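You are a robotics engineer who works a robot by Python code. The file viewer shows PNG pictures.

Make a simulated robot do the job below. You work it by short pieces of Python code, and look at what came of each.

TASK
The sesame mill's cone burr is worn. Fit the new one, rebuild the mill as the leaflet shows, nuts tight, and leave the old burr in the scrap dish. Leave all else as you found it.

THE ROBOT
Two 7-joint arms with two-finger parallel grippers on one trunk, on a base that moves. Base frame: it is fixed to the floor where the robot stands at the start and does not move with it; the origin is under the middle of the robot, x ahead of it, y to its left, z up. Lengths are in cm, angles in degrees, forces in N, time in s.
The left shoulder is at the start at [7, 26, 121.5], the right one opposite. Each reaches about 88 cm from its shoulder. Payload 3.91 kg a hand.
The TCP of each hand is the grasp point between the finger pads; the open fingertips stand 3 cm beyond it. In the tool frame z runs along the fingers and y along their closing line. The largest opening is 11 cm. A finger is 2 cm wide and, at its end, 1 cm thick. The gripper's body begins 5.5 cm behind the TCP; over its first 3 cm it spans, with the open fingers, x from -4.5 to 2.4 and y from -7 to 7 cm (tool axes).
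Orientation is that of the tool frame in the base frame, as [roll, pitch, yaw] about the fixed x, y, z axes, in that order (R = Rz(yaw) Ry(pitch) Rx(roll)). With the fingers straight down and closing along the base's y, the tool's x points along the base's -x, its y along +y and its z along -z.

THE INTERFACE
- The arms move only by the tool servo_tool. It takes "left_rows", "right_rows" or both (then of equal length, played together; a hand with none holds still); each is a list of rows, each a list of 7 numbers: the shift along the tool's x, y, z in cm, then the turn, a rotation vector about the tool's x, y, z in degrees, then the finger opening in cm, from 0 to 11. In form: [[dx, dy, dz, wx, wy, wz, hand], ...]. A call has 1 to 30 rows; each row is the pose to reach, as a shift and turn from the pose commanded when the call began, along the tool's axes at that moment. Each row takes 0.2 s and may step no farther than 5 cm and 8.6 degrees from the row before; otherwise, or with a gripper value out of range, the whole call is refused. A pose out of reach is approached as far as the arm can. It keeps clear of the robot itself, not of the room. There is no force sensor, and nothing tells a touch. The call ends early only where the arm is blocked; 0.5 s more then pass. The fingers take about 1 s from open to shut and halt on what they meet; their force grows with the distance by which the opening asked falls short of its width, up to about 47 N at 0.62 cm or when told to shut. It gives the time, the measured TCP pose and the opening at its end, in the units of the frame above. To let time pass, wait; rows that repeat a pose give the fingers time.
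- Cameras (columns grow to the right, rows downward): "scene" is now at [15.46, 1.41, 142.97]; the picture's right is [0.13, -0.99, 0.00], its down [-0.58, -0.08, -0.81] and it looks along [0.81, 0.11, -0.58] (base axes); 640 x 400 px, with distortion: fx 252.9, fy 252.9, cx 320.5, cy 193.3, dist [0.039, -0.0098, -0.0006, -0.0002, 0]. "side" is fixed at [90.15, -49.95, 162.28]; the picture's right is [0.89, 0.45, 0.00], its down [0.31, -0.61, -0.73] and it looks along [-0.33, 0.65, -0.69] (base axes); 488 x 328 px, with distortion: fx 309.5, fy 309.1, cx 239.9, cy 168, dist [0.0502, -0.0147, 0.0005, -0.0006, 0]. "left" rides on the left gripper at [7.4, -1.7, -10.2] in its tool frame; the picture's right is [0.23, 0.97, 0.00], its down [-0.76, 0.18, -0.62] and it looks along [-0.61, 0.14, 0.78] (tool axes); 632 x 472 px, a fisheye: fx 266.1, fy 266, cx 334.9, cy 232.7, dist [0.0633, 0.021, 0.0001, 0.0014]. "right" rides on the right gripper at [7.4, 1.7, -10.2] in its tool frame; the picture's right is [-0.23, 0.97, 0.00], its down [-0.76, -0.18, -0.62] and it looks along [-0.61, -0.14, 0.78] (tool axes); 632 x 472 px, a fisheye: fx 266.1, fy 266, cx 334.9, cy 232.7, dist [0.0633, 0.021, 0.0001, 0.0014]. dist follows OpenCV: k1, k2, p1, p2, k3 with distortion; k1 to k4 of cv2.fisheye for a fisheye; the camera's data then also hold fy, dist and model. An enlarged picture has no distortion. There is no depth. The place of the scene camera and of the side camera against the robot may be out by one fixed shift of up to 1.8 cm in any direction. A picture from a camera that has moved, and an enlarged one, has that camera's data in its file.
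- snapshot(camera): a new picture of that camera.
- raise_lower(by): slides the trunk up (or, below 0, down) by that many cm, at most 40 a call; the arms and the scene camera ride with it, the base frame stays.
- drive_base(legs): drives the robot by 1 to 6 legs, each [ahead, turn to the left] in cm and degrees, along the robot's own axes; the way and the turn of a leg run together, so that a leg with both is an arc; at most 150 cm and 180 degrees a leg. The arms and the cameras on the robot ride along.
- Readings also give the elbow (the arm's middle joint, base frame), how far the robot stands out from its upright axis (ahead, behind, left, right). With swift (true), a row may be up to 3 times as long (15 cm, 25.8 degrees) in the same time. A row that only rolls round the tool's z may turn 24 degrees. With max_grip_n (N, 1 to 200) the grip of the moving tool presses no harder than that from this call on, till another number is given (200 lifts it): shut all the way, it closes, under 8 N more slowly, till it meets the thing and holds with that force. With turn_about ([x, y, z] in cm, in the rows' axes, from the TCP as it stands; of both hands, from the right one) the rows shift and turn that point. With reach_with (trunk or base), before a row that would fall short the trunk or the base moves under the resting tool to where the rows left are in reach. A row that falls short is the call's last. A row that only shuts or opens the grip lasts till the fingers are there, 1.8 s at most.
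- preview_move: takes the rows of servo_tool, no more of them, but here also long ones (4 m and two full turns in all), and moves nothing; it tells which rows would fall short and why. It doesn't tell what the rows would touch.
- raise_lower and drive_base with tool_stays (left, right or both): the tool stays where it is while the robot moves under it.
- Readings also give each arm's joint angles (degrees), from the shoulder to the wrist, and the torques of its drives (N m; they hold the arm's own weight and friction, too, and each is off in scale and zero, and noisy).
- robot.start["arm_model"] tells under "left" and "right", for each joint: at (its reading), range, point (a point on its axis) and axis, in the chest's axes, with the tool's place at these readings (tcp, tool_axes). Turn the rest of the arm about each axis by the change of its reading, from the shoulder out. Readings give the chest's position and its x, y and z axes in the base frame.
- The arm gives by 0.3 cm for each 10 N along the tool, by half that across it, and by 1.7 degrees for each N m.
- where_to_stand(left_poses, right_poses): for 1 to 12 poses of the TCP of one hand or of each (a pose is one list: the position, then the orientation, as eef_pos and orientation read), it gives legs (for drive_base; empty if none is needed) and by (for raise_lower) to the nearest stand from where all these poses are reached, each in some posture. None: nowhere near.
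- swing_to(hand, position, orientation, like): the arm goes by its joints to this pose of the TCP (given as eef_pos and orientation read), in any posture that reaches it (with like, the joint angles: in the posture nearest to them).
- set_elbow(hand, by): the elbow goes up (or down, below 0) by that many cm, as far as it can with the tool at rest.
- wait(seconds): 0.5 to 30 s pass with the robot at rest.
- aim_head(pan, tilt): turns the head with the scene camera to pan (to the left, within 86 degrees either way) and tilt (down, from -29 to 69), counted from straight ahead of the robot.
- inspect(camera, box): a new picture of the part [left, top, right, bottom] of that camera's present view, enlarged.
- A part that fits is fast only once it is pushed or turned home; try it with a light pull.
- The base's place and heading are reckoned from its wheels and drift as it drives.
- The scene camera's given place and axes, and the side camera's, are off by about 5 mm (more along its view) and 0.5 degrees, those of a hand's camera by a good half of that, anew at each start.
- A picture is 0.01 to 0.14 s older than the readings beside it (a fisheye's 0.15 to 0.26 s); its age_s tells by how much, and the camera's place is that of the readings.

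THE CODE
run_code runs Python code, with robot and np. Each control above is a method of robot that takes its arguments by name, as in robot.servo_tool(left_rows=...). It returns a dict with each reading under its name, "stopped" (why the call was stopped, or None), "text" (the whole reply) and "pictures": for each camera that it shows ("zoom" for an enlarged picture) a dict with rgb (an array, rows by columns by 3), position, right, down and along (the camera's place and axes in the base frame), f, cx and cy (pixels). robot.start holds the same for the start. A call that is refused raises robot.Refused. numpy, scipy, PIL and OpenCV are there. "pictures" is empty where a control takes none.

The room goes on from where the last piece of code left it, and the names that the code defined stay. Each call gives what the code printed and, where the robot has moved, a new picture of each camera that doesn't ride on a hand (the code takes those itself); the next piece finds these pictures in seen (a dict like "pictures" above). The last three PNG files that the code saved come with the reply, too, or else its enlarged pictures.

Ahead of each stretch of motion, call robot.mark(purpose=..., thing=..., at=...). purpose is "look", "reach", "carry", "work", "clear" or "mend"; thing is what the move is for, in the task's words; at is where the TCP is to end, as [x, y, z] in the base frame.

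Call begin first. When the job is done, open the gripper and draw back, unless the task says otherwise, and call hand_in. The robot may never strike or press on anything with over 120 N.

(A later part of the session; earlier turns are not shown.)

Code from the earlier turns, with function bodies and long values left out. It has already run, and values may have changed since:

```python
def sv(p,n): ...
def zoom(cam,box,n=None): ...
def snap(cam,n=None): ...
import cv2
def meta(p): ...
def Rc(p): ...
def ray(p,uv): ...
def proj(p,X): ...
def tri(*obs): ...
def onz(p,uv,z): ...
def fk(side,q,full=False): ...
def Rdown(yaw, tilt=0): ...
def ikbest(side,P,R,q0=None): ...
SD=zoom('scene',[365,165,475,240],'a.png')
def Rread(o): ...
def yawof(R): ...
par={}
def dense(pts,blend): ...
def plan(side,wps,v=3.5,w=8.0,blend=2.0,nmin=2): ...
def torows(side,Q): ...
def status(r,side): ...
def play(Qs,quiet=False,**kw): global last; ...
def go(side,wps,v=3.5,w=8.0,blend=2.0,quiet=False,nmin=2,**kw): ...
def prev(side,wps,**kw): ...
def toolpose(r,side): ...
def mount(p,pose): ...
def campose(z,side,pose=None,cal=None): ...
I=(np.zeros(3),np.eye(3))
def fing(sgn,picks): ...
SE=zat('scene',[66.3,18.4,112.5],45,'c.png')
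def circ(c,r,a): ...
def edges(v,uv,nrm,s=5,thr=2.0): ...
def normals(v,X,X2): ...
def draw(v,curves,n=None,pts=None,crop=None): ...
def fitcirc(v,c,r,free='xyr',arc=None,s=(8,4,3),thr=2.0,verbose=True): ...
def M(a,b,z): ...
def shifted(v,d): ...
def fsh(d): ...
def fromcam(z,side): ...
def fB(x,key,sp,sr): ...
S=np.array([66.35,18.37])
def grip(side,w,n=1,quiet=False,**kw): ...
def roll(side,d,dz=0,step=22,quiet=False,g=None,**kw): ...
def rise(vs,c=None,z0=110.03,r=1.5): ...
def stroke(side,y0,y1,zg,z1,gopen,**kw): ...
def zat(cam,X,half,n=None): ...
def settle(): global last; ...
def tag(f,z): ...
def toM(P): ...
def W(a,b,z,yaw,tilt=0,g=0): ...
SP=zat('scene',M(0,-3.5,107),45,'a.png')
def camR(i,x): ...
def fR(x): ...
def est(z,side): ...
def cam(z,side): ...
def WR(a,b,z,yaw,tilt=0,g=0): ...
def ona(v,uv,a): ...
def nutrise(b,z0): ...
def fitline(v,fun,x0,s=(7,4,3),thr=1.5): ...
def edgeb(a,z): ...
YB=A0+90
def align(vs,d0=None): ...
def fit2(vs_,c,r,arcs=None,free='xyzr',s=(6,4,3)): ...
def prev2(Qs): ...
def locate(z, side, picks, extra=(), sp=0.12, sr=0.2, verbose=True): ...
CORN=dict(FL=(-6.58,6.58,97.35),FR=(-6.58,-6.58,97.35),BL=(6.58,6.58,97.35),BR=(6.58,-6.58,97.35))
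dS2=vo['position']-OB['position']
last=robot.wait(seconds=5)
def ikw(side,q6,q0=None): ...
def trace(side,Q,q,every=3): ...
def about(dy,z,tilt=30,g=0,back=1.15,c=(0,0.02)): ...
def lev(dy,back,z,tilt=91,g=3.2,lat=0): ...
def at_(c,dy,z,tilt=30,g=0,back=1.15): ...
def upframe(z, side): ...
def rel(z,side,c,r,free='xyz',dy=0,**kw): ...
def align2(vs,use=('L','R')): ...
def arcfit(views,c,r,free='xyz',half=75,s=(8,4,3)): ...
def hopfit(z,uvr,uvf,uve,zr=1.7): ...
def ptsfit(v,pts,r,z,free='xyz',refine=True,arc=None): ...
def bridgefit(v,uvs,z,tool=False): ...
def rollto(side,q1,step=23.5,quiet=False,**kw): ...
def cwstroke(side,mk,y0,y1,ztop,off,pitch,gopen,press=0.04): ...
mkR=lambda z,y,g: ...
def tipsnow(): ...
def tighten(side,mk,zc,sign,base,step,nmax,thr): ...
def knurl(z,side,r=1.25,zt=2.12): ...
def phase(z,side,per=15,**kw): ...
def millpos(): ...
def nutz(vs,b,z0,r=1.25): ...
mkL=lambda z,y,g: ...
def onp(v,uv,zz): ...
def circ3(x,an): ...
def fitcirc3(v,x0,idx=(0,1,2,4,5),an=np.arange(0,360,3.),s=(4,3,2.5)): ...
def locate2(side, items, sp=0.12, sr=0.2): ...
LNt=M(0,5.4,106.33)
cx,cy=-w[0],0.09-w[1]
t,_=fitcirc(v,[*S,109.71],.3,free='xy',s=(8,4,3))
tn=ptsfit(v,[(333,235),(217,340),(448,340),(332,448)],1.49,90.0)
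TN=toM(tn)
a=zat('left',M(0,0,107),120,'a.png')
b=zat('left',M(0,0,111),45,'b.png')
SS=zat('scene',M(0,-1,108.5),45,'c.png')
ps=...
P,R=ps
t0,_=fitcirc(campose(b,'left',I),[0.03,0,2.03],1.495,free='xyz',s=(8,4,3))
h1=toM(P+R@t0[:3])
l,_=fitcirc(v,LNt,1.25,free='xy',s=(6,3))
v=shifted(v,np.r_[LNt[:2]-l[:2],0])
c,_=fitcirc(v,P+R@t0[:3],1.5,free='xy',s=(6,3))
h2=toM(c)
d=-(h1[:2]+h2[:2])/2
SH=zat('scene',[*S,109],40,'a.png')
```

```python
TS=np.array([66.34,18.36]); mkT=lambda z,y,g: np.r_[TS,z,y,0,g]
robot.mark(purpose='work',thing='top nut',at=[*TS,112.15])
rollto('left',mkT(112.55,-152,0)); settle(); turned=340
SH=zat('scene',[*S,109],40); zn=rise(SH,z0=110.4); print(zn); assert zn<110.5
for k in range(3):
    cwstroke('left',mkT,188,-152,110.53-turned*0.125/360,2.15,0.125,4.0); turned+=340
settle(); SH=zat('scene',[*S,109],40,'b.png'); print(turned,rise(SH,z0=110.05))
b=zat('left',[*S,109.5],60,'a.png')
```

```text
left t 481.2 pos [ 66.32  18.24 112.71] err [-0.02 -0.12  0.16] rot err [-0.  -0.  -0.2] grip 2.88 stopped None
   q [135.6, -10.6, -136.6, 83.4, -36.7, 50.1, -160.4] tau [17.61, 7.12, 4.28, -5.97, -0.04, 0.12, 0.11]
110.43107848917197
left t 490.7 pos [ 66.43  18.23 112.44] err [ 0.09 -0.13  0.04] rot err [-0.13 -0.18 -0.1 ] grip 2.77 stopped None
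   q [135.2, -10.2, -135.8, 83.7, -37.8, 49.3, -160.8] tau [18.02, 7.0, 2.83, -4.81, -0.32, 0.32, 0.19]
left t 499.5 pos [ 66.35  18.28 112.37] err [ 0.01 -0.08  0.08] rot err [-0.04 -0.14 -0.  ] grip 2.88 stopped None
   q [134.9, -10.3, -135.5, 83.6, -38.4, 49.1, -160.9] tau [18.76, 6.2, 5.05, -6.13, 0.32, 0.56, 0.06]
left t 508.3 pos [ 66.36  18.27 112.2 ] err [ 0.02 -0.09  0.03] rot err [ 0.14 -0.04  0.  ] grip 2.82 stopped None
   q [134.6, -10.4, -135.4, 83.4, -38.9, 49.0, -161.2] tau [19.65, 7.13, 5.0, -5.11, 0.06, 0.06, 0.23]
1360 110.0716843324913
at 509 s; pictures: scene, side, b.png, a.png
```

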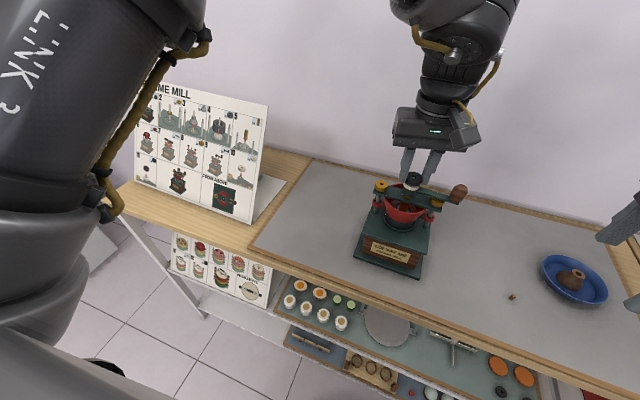

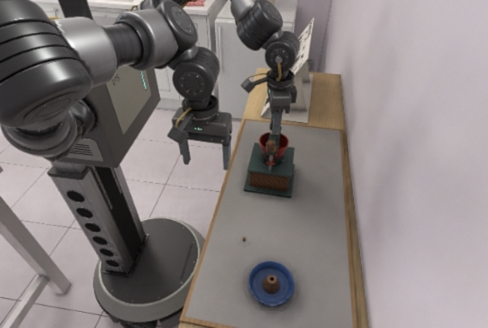

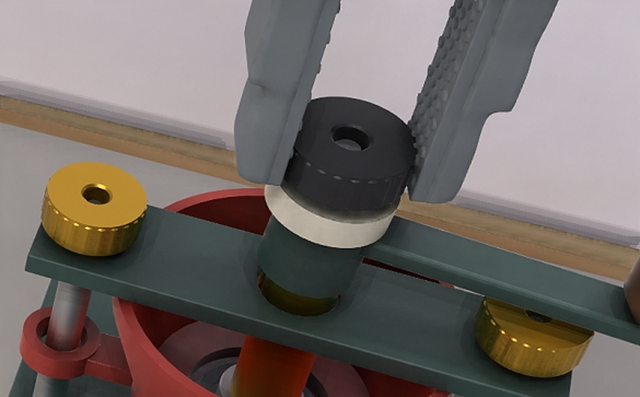

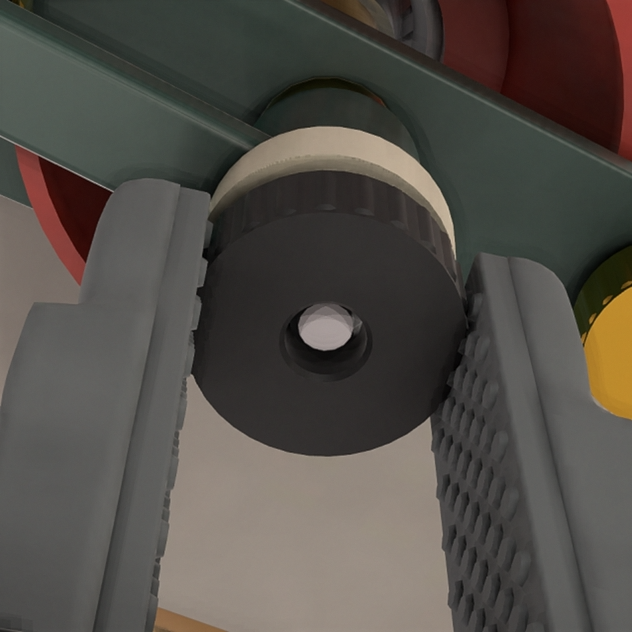

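```python
def knobpos():
    vs=zat('side',M(0,-6,109),30); return vs
def knobang():
    vs=shifted(zat('scene',M(0,-6,108),45),dS2); g=vs['rgb'].astype(int)
    m=(g[...,0]-g[...,2]>35)&(g[...,0]-g[...,1]>20)&(g[...,0]-g[...,1]<60)&(g[...,2]>35)&(g[...,1]-g[...,2]<32)&(g[...,1]-g[...,2]>10)
    m=cv2.morphologyEx(m.astype(np.uint8),cv2.MORPH_OPEN,np.ones((9,9),np.uint8)); n,lab,st,ce=cv2.connectedComponentsWithStats(m)
    k=1+st[1:,4].argmax(); X=toM(onz(vs,ce[k],109.2)); return round(np.degrees(np.arctan2(X[0],-X[1])),1),int(st[k,4])
print(knobang())
grip('left',4.0,quiet=True); rollto('left',mkT(110.06+2.15,150,4.0),quiet=True); grip('left',0,quiet=True)
rollto('left',mkT(110.03+2.13,60,0)); turned+=90; k0=knobang(); print(turned,k0)
for k in range(4):
    turned+=tighten('left',mkT,0.1,-1,0.17,23,1,9); kk=knobang(); print('   ',turned,kk,millpos())
    if abs(kk[0]-k0[0])>6 or 0.17-last['left_joint torques'][6]>0.6: break
settle(); b=zat('left',[*S,109.5],80,'a.png'); zat('scene',M(0,-3,107),45,'b.png');
```

```text
(np.float64(-0.2), 7190)
left t 515.4 pos [ 66.44  18.25 112.26] err [ 0.1  -0.11  0.1 ] rot err [-0.  -0.   0.8] grip 2.75 stopped None
   q [131.2, -8.3, -128.4, 81.6, -50.2, 46.3, 45.7] tau [21.38, 5.78, 5.59, -6.92, 0.41, -0.17, -0.33]
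1450 (np.float64(-2.8), 9178)
23 torque 0.34 lag 0.5 2.87
    1473 (np.float64(-3.2), 9079) [-6.5  -6.52]
23 torque 0.59 lag 1.2 2.86
    1496 (np.float64(-2.9), 9150) [-6.47 -6.49]
23 torque 0.26 lag 0.2 2.77
    1519 (np.float64(-3.1), 9140) [-6.48 -6.5 ]
23 torque 0.44 lag 0.7 2.88
    1542 (np.float64(-3.1), 9130) [-6.51 -6.52]
at 519 s; pictures: scene, side, a.png, b.png
```

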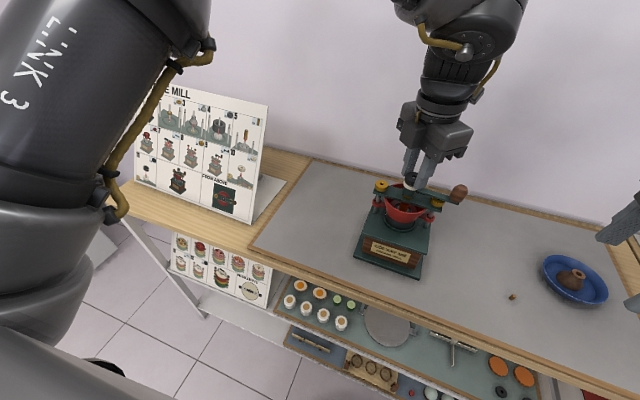

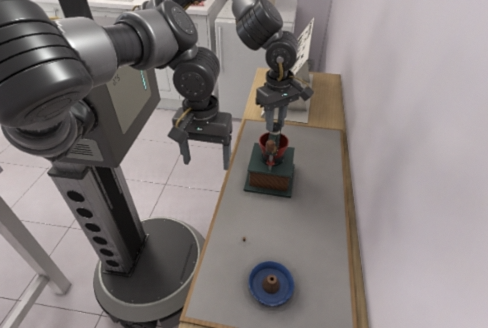

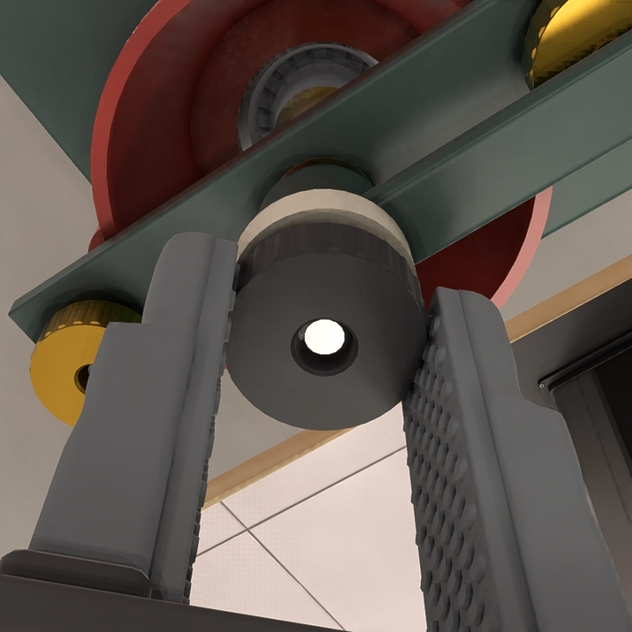

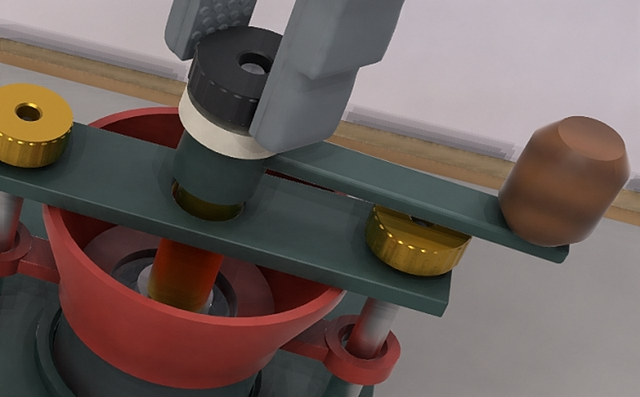

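```python
robot.mark(purpose='clear',thing='top nut',at=list(M(-13,18,118)))
grip('left',4.4,quiet=True)
y=par['left'][3]
go('left',[np.r_[TS,118,y,0,4.4],W(-13,18,118,y,0,8)],v=[2.2,4],blend=2); settle()
SH=zat('scene',[*S,109],40); print('top nut now',rise(SH,z0=110.05),'before',rise(SE),rise(SD))
FS=zoom('scene',[365,165,475,240],'a.png'); sv(SD,'b.png')
zat('side',M(0,0,102),40,'c.png');
```

```text
left t 522.4 pos [ 49.14  32.34 117.85] err [ 0.04 -0.   -0.15] rot err [0.14 0.03 0.1 ] grip 7.96 stopped None
   q [147.9, 23.2, -124.7, 122.1, -55.2, 40.1, -44.6] tau [14.05, -2.06, 6.61, -6.19, 0.03, 0.09, 0.13]
top nut now 110.05150813867989 before 110.0482979678314 110.05119086597253
at 523 s; pictures: scene, side, a.png, b.png, c.png
```

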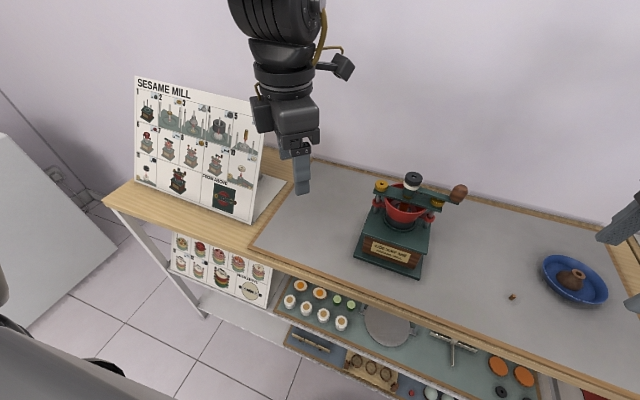

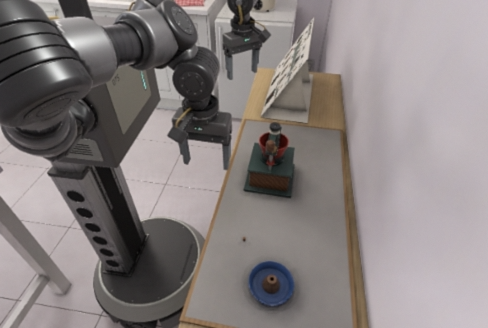

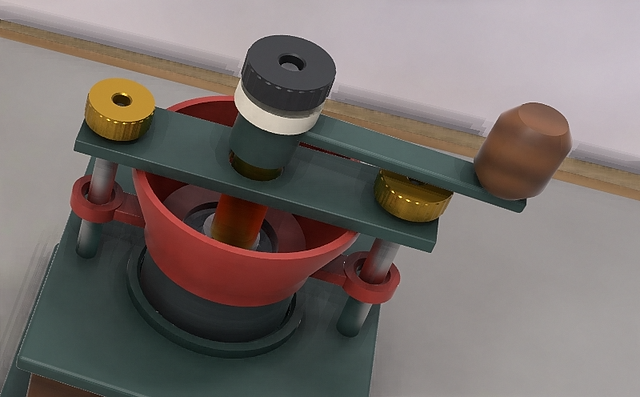

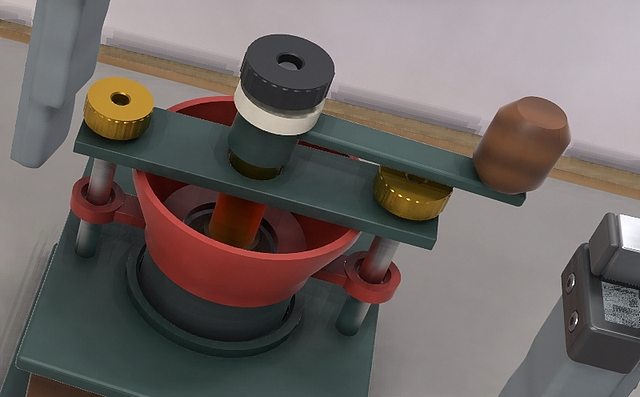

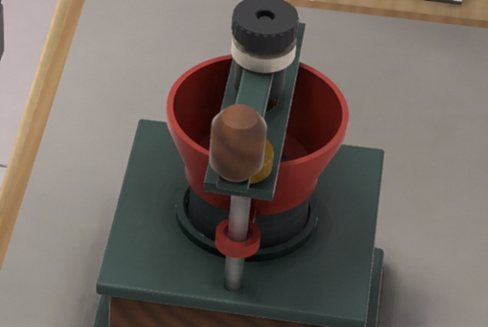

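Request:
hand_in()

```text
Handed in.
```

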